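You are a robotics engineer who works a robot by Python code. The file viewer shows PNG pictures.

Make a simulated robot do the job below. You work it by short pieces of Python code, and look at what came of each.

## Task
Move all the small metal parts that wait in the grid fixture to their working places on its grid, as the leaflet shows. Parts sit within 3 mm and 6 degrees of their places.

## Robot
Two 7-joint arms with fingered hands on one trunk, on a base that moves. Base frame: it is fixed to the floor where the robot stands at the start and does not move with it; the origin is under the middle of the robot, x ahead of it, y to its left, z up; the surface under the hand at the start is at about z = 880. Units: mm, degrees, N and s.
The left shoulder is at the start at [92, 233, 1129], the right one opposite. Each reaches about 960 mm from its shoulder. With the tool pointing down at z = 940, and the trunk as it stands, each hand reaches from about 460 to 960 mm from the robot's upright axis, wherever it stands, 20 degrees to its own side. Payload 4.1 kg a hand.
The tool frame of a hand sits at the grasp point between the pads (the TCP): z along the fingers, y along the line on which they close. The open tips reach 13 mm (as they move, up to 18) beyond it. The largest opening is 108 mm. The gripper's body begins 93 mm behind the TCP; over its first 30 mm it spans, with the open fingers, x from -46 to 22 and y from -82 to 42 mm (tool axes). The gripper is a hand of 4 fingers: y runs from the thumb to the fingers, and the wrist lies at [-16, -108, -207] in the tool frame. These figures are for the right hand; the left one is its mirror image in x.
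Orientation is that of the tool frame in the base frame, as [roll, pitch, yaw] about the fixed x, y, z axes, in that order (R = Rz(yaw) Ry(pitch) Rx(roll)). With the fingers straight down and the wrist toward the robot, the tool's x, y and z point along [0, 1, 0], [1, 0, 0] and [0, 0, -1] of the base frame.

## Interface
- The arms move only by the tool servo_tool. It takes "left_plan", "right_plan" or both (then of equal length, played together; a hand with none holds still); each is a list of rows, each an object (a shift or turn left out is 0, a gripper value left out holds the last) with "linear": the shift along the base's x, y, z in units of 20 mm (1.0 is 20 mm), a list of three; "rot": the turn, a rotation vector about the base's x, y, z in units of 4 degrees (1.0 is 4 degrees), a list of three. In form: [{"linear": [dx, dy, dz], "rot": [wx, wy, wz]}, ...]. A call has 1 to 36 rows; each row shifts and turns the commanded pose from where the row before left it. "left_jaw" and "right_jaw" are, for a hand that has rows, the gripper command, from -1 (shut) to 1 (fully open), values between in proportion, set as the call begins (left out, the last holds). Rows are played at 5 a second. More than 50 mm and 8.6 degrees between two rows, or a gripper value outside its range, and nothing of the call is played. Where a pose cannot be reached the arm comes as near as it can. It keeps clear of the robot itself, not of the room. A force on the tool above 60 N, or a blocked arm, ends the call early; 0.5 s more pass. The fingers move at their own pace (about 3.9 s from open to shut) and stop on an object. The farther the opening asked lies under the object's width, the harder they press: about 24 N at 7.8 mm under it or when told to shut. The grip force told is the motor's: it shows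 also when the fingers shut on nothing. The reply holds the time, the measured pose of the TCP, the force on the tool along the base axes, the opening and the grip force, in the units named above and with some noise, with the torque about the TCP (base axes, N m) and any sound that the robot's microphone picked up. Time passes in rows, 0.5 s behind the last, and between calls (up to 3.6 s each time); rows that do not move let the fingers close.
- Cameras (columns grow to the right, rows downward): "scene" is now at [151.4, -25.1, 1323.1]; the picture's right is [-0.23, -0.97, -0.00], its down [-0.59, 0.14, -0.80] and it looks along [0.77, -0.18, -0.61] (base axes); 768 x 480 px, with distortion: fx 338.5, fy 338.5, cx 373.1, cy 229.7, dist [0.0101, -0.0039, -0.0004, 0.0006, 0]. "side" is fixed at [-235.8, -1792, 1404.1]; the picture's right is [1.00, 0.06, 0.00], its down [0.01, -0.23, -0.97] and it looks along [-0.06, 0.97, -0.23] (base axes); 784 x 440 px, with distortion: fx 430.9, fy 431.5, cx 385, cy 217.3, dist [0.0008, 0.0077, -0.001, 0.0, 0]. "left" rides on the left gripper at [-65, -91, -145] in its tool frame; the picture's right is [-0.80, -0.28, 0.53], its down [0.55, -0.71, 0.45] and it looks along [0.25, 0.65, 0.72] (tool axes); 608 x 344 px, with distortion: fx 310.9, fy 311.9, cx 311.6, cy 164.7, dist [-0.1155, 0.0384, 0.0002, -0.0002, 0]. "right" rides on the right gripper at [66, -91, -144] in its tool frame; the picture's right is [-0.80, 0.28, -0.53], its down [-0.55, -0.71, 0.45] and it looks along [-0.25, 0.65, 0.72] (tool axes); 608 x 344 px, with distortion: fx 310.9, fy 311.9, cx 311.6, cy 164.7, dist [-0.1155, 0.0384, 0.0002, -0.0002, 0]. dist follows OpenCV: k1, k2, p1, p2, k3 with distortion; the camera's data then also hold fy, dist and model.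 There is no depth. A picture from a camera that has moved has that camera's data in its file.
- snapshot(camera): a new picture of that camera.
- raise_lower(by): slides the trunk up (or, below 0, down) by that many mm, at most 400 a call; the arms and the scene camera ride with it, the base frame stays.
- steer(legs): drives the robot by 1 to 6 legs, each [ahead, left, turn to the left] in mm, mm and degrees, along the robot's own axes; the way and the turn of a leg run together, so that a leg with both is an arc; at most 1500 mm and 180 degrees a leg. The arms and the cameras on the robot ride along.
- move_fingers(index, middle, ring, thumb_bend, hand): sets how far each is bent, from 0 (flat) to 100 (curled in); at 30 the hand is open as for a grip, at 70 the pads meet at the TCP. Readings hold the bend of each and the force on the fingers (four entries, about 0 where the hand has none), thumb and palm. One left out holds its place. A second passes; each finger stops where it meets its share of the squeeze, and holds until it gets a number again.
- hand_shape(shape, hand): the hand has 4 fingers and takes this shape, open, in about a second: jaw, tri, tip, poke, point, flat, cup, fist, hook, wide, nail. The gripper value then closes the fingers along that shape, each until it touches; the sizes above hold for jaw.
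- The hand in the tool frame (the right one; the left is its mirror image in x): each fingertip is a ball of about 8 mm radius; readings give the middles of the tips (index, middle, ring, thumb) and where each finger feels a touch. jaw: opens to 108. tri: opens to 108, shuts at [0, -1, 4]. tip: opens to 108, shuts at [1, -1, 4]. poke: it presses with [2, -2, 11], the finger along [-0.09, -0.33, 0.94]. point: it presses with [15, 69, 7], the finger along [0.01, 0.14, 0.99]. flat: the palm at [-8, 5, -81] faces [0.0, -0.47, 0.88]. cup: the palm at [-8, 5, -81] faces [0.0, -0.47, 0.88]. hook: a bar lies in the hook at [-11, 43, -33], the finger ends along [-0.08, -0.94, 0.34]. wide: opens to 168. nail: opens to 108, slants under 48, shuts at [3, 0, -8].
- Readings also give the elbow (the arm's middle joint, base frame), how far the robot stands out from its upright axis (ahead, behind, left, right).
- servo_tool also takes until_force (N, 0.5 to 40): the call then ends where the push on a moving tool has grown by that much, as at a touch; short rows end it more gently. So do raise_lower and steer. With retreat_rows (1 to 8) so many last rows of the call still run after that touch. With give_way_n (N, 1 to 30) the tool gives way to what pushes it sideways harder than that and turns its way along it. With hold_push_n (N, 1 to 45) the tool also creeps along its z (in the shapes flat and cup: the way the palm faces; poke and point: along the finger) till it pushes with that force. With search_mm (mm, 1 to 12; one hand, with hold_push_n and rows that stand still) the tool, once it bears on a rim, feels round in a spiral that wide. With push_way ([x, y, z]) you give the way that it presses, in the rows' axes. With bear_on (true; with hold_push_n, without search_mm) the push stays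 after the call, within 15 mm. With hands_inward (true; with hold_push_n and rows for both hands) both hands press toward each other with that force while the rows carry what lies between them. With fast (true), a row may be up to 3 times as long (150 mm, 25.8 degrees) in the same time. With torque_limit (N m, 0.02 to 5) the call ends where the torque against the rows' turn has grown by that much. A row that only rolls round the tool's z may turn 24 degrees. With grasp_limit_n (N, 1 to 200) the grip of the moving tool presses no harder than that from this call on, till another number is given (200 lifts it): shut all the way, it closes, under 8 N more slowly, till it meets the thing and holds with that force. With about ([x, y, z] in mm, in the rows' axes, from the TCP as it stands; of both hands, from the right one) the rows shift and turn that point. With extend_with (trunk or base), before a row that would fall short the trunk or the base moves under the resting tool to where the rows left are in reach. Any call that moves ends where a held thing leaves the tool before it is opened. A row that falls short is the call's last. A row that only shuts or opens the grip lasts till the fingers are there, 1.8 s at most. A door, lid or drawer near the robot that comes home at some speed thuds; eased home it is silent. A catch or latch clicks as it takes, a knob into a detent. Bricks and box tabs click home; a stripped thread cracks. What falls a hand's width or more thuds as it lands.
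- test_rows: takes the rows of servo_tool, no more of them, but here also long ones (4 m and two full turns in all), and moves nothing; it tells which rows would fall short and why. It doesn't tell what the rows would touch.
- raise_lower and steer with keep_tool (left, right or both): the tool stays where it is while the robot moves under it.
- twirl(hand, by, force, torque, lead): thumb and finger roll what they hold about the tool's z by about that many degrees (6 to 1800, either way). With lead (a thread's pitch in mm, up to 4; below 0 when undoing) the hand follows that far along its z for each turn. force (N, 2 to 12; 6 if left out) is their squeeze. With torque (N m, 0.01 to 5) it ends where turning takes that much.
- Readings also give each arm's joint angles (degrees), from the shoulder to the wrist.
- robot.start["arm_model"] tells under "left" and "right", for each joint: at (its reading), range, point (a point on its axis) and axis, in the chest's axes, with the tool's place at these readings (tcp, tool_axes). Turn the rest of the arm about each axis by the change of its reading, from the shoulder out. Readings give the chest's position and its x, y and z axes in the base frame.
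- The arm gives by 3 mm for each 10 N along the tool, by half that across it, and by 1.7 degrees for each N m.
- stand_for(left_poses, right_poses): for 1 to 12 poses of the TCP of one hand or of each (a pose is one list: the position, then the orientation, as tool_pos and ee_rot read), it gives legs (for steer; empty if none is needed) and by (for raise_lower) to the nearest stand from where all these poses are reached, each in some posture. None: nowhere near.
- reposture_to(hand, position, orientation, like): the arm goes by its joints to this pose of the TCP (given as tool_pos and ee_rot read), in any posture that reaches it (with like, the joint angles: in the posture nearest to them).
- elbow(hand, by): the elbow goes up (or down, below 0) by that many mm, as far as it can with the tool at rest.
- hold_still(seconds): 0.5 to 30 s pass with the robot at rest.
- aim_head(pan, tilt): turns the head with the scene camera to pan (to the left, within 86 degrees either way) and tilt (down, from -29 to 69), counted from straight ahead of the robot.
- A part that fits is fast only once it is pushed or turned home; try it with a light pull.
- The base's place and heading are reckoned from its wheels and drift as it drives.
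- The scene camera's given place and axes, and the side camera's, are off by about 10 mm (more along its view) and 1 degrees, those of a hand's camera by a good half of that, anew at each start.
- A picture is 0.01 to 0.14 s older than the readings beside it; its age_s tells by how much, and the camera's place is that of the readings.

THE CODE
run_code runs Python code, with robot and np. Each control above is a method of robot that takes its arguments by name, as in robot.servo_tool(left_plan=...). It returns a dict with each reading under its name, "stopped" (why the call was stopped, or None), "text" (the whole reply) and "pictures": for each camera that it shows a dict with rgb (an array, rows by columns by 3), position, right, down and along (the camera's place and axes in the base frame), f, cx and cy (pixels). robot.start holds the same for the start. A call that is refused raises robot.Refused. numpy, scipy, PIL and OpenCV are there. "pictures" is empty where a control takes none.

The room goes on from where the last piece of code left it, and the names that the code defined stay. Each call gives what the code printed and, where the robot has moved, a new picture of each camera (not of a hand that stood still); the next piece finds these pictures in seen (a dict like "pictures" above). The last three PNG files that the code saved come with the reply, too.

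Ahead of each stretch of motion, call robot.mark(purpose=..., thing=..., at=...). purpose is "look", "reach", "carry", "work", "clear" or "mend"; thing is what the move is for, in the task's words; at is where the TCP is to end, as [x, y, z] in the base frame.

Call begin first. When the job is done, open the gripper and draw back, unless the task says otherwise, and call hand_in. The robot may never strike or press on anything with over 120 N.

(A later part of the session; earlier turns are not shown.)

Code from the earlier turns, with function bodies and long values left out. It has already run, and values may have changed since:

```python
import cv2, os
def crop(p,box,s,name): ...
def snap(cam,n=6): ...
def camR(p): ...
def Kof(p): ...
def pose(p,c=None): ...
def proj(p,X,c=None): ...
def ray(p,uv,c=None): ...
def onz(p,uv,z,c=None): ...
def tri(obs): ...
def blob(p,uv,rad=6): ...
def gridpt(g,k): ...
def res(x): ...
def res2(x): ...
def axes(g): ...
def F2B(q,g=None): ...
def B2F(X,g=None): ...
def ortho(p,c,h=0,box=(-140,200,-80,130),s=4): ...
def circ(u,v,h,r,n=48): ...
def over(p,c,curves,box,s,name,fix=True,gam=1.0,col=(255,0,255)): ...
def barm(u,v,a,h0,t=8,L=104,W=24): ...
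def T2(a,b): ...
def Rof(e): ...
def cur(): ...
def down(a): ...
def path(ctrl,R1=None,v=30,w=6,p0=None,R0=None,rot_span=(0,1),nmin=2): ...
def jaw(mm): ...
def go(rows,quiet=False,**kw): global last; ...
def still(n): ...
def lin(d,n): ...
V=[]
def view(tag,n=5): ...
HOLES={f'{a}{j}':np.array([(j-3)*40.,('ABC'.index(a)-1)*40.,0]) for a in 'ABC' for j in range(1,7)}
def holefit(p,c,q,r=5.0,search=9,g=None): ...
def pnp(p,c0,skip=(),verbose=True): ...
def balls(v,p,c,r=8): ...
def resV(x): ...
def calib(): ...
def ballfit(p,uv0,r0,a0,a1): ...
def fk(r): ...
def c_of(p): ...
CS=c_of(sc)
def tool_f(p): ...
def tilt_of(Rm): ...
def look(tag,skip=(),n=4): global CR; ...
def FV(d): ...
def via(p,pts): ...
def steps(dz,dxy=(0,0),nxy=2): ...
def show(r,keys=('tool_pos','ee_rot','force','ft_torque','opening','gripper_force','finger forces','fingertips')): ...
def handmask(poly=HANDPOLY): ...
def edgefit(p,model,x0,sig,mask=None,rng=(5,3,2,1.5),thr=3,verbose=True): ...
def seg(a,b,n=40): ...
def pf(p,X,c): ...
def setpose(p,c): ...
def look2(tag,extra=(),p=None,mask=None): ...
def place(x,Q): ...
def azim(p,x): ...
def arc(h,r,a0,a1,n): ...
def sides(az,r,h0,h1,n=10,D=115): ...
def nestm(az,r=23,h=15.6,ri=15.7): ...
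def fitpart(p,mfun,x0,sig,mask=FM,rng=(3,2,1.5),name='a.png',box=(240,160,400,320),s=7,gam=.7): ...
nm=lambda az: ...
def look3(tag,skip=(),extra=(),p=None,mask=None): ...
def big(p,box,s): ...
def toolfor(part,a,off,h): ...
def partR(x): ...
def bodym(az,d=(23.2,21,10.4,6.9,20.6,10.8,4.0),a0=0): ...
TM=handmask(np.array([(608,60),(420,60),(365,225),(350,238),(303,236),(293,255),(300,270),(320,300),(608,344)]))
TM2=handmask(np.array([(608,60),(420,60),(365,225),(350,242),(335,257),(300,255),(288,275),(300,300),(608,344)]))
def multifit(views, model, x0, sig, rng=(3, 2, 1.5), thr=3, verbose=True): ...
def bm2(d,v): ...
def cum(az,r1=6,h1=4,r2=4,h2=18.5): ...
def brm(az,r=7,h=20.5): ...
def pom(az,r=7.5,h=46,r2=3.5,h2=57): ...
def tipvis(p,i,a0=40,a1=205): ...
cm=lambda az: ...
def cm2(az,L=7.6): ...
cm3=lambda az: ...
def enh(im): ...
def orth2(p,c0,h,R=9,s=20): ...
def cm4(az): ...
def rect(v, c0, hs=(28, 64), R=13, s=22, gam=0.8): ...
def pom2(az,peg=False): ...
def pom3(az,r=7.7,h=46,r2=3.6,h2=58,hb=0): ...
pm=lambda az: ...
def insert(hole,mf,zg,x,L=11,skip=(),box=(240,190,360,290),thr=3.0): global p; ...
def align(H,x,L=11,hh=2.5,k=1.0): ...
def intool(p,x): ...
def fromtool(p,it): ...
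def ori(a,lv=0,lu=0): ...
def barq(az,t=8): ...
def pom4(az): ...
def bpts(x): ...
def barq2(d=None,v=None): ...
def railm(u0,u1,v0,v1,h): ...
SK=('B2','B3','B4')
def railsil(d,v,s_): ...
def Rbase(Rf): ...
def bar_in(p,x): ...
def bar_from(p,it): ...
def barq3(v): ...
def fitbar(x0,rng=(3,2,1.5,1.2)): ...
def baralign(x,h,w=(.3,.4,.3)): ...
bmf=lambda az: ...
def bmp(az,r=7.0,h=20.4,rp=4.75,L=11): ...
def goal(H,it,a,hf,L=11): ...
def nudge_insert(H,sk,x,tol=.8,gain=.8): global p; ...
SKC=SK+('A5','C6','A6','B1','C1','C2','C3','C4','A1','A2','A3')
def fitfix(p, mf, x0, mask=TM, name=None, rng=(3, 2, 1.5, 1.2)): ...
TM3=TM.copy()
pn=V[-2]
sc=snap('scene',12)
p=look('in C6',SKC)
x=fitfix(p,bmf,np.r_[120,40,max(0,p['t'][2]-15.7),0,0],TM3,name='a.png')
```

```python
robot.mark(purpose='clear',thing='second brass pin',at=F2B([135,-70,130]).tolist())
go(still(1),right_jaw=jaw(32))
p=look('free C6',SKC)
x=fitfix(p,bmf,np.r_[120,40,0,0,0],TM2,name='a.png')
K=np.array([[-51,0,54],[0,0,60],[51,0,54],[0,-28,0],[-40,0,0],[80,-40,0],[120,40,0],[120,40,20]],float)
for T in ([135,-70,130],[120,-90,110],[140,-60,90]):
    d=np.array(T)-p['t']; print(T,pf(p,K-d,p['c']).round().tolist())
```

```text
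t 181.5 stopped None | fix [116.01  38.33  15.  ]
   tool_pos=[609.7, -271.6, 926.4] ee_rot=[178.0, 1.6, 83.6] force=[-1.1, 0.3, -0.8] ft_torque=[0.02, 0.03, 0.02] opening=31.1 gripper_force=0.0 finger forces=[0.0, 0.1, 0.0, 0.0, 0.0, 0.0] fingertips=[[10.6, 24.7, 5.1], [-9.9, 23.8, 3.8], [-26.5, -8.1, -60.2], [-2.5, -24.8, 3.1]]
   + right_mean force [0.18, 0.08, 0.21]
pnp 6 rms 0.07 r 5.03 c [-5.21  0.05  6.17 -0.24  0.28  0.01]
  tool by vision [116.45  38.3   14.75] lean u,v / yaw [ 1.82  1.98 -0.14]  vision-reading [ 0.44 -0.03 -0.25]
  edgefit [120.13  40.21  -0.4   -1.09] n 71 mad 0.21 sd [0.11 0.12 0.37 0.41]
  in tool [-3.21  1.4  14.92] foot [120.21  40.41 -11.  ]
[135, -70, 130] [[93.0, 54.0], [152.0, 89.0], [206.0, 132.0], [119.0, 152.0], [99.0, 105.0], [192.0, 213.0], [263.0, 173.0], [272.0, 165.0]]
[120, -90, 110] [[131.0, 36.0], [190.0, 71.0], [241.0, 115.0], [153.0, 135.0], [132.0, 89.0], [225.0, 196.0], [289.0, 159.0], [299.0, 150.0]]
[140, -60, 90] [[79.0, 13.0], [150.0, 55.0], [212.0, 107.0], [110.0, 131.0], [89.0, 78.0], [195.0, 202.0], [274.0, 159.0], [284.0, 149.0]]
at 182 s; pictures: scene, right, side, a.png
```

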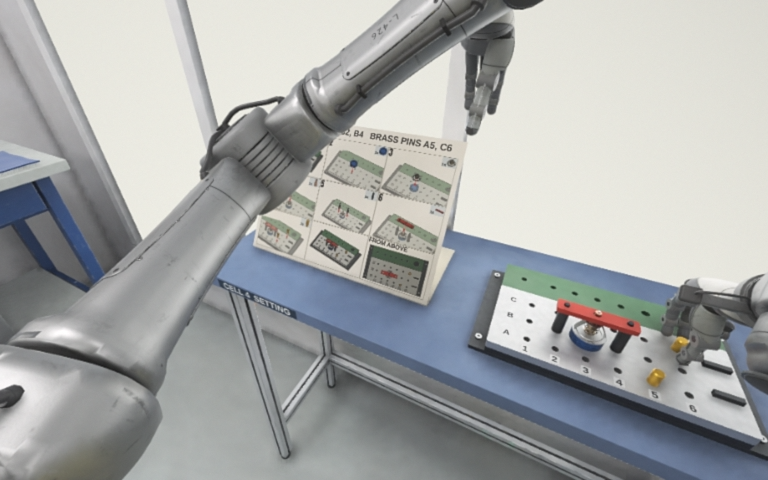

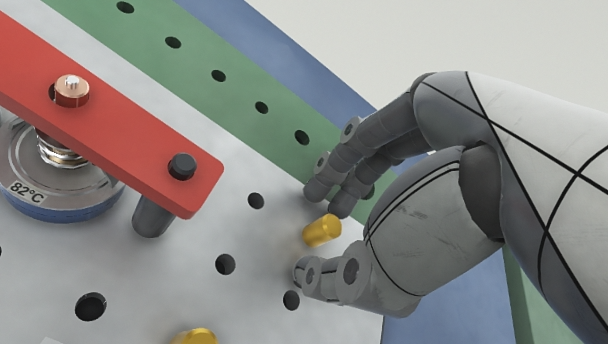

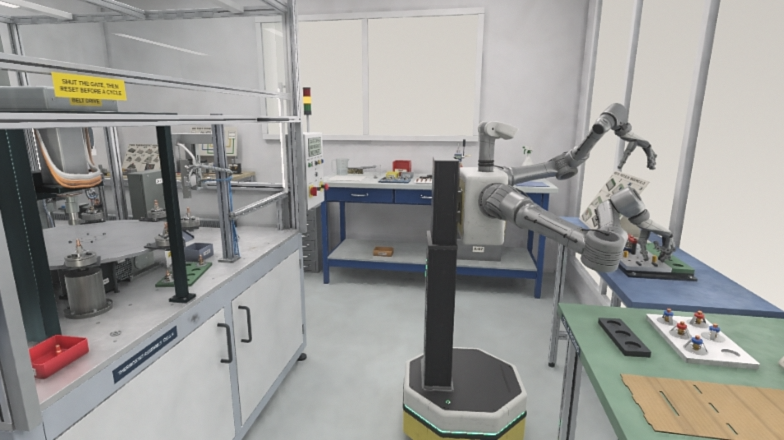

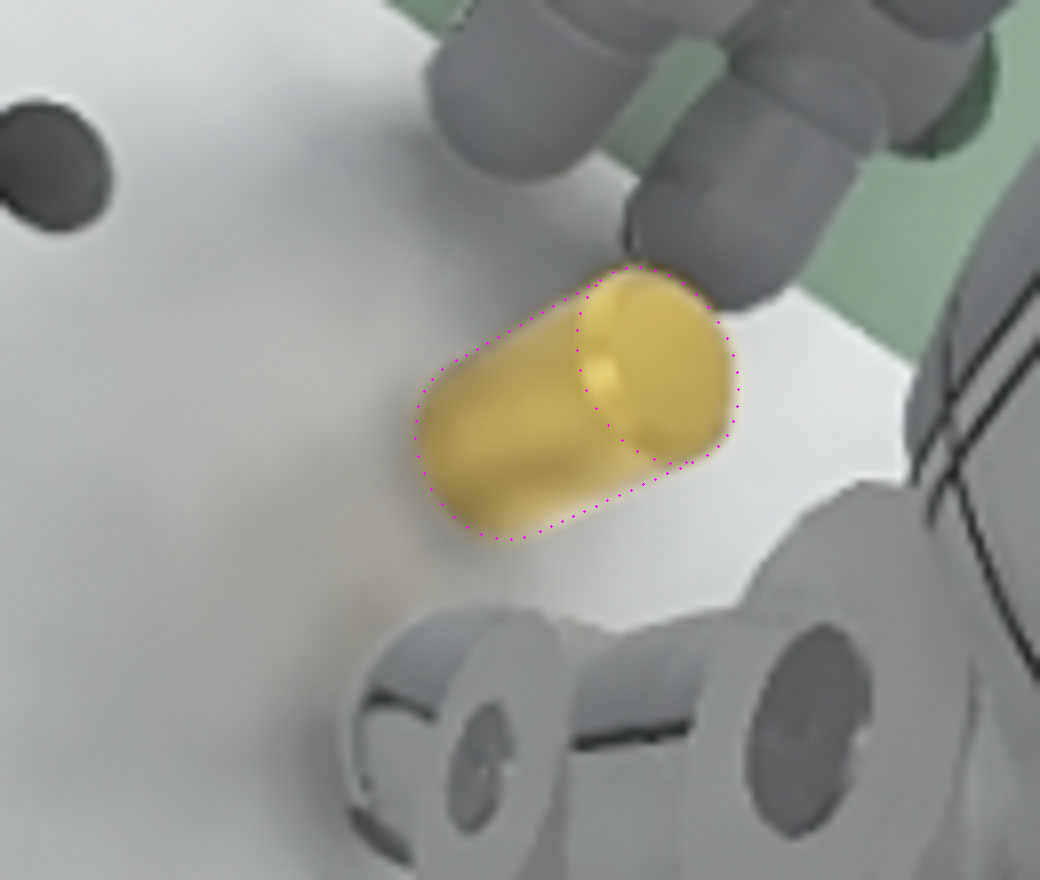

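```python
rows=path(via(p,[[116.3,38.3,80],[135,-70,130]]),down(0),v=28)
print(robot.test_rows(right_plan=rows)['text'][:100]); print([np.round(r_['linear'][2]*20,1) for r_ in rows])
go(rows,right_jaw=1)
SKF=SK+('A5','C6','C1','C2','C3','C4')
p=look('final',SKF,n=8); print(list(p['holes']))
crop(p,(20,10,340,280),4,'a.png')
sc=snap('scene',12); crop(sc,(465,250,768,460),4,'b.png'); crop(sc,(245,115,480,315),5,'c.png')
```

```text
right hand would fall short: row 9 (row 9: joint 4, 6 at its end (1 is at the shoulder); short by 10
[np.float64(4.7), np.float64(12.6), np.float64(17.6), np.float64(19.1), np.float64(17.7), np.float64(15.1), np.float64(12.0), np.float64(8.9), np.float64(5.6), np.float64(2.0)]
t 184.0 stopped None | fix [134.19 -58.46 126.3 ]
   tool_pos=[511.5, -279.0, 1037.7] ee_rot=[-179.8, 0.0, 83.6] force=[0.4, -0.5, -1.1] ft_torque=[0.01, -0.01, 0.01] opening=105.7 gripper_force=0.1 finger forces=[0.1, 0.1, 0.1, 0.0, 0.0, 0.0] fingertips=[[8.9, 60.5, 4.1], [-10.6, 61.5, 3.8], [-26.5, -8.1, -60.2], [-7.0, -62.0, 1.6]]
   + right hand out of reach, approached as far as the arm can row 9 (row 9: joint 4, 6 at its end (1 is at the shoulder); short by 8.0 mm and 0.0 degrees)
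pnp 14 rms 0.05 r 4.96 c [-3.92 -0.53  5.02 -0.23  0.36  0.  ]
  tool by vision [133.54 -58.23 126.9 ] lean u,v / yaw [ 0.15 -0.15 -0.11]  vision-reading [-0.66  0.23  0.6 ]
['A1', 'A2', 'A3', 'A4', 'A6', 'B1', 'B5', 'B6', 'C5', 'N', 'P1', 'P2', 'Q1', 'Q2']
at 184 s; pictures: scene, right, side, a.png, b.png, c.png
```

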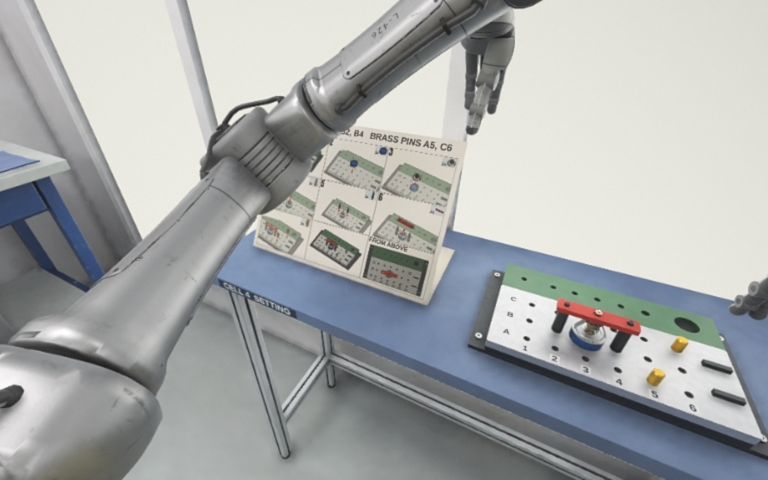

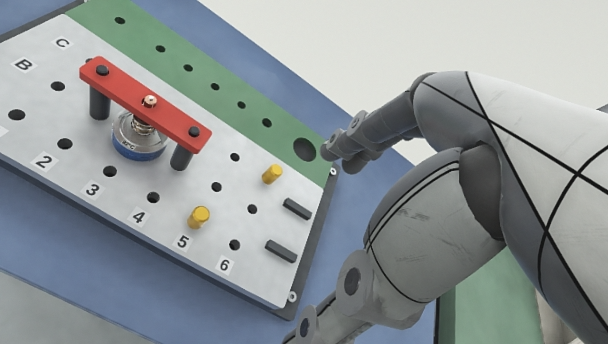

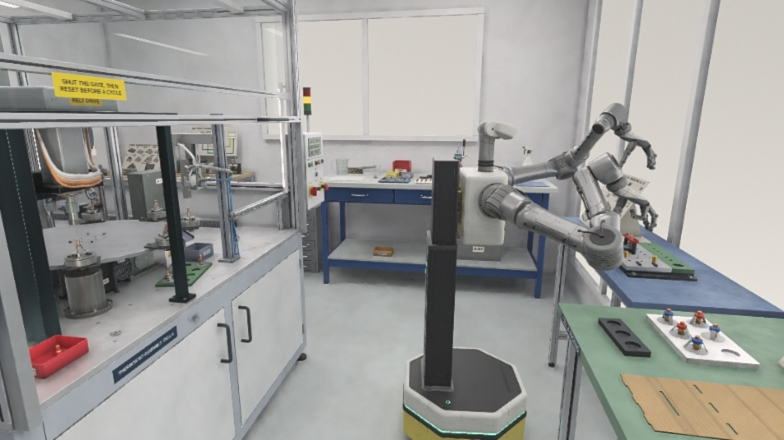

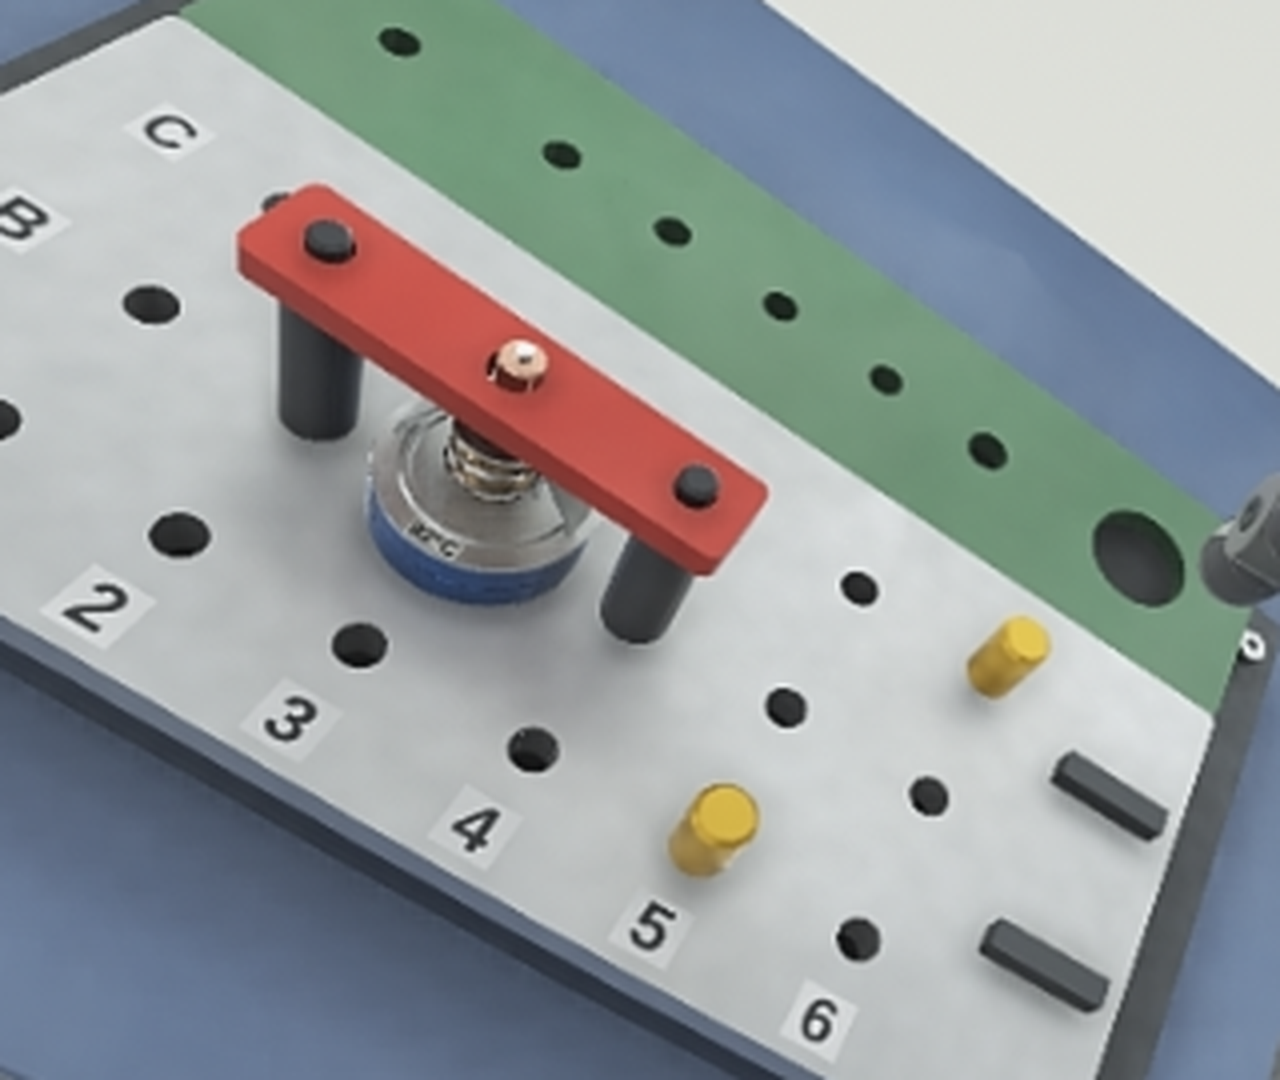

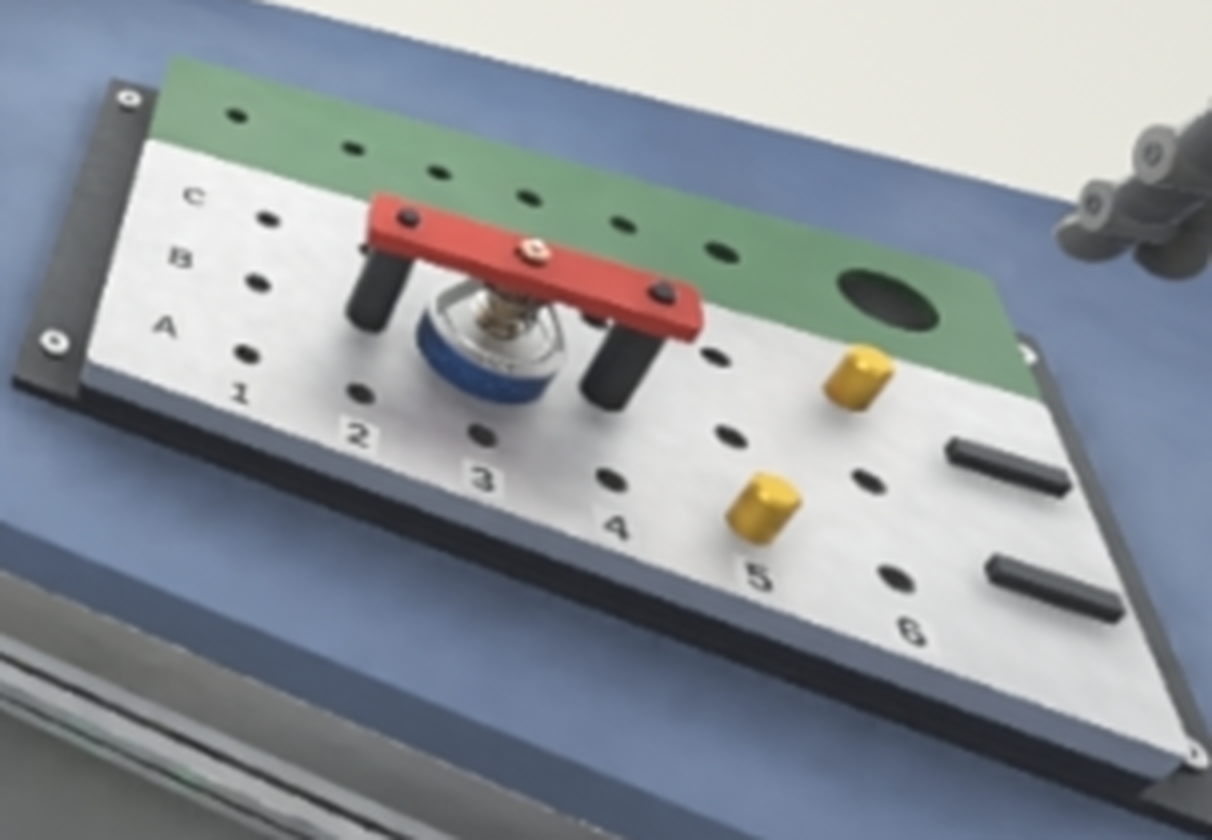

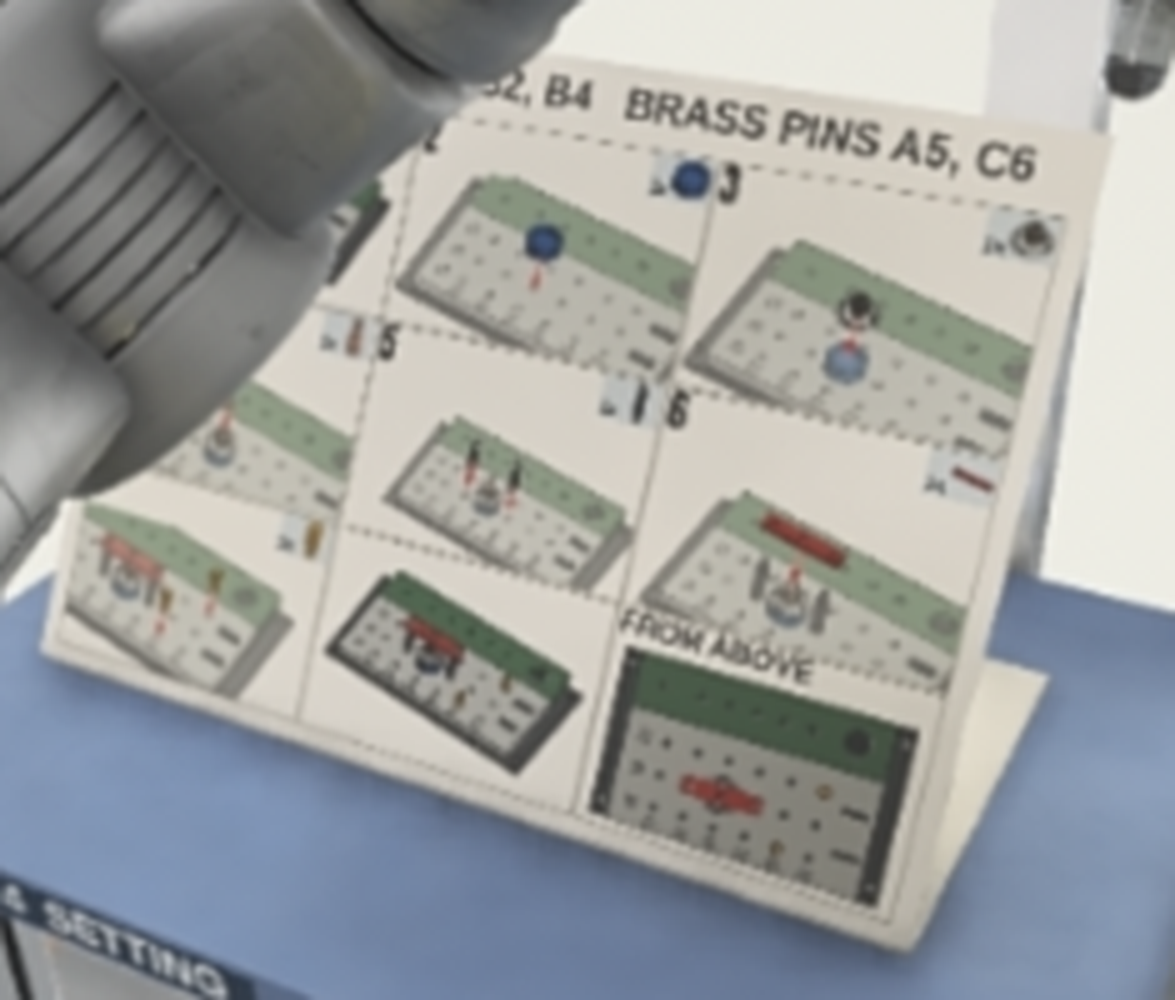

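```python
cs=pnp(sc,CS,skip=SKF)
C=[]
for nm,mf in (('A5',bmf),('C6',bmf)):
    x=multifit([(p,None),(sc,None)],lambda x,v:[place(x,q) for q in mf(azim(v,x))],np.r_[HOLES[nm],0,0],[3,3,3,6,6],rng=(2,1.5,1.2))
    x=fitfix(p,mf,np.r_[HOLES[nm],0,0],np.ones_like(TM)); C+=[place(x,q) for q in mf(azim(p,x))]
pfin=lambda az:[arc(-.3,7.7,az-1.4,az+1.4,20),arc(57.2,3.6,az+1.6,az+4.7,12)]+sides(az,7.7,1,22,14)
for nm in ('B2','B4'):
    x=fitfix(p,pfin,np.r_[HOLES[nm],0,0],np.ones_like(TM),rng=(2,1.5,1.2)); C+=[place(x,q) for q in pfin(azim(p,x))]
over(p,p['c'],C,(60,40,300,240),5,'a.png');
```

```text
pnp 14 rms 0.04 r 4.58 c [  3.87  -6.34 -13.6    0.11   1.15   0.69]
  multifit [ 80.27 -39.26  -0.2   -0.87  -0.94] n [65, 70] mad 0.22 sd [0.12 0.18 0.24 0.42 0.48]
  edgefit [ 80.25 -39.41  -0.92  -0.59] n 67 mad 0.11 sd [0.14 0.15 0.48 0.5 ]
  in tool [ 53.65  19.05 126.71] foot [ 80.42 -39.29 -11.  ]
  multifit [120.07  39.78   0.8   -0.42  -1.47] n [72, 68] mad 0.28 sd [0.16 0.33 0.37 0.53 0.68]
  edgefit [120.13  40.27   0.    -1.4 ] n 72 mad 0.20 sd [0.15 0.2  0.62 0.76]
  in tool [ 13.92  98.8  126.6 ] foot [120.13  40.53 -11.  ]
  edgefit [-40.25   0.25  -0.07  -0.38] n 60 mad 0.10 sd [0.1  0.12 0.18 0.21]
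  in tool [174.22  58.47 126.3 ] foot [-40.24   0.32 -11.  ]
  edgefit [39.83  0.18 -0.06 -0.23] n 60 mad 0.11 sd [0.08 0.13 0.18 0.22]
  in tool [ 94.14  58.57 126.5 ] foot [ 39.84   0.23 -11.  ]
at 184 s; pictures: a.png
```

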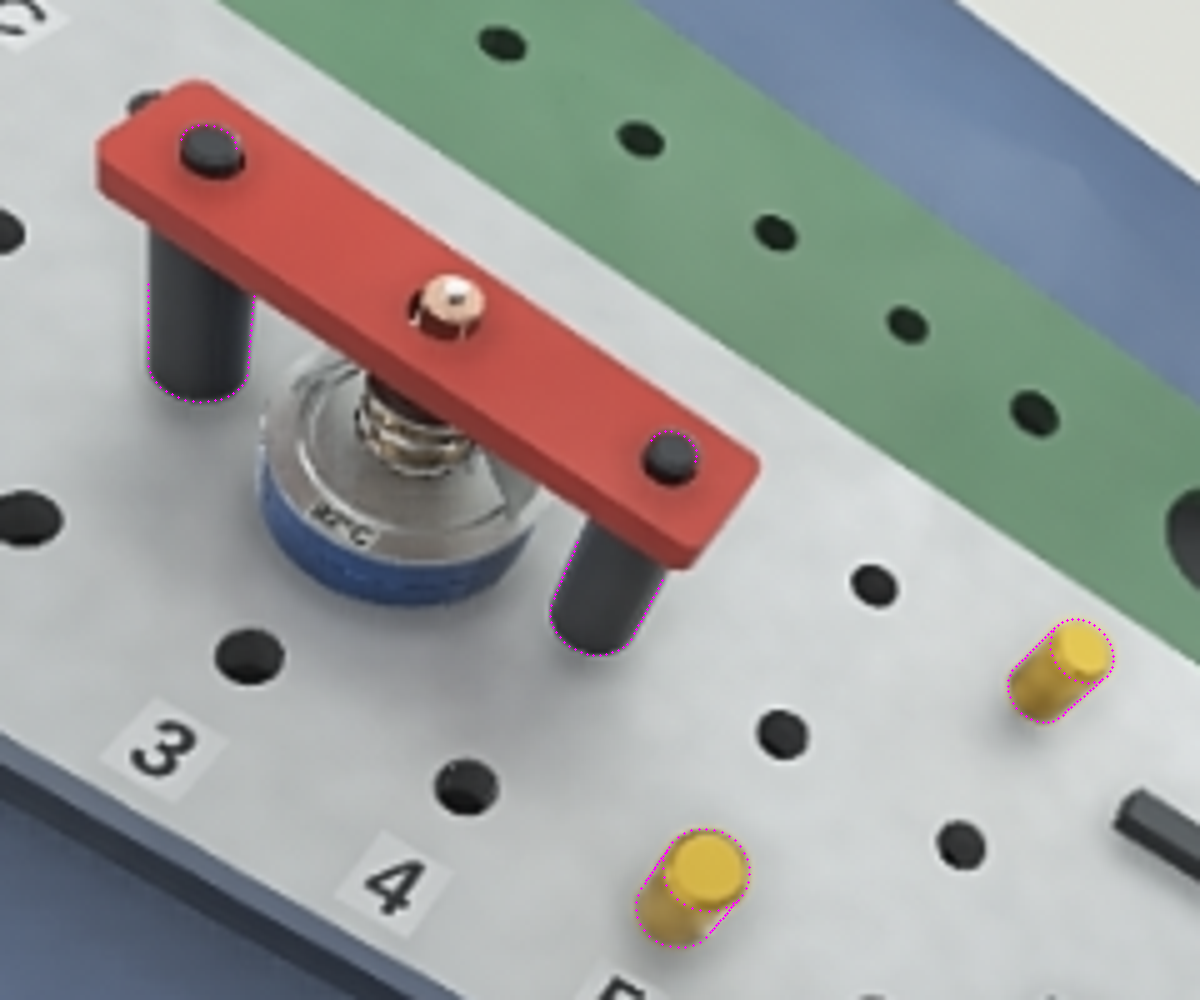

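Request:
hand_in()

```text
Handed in.
```

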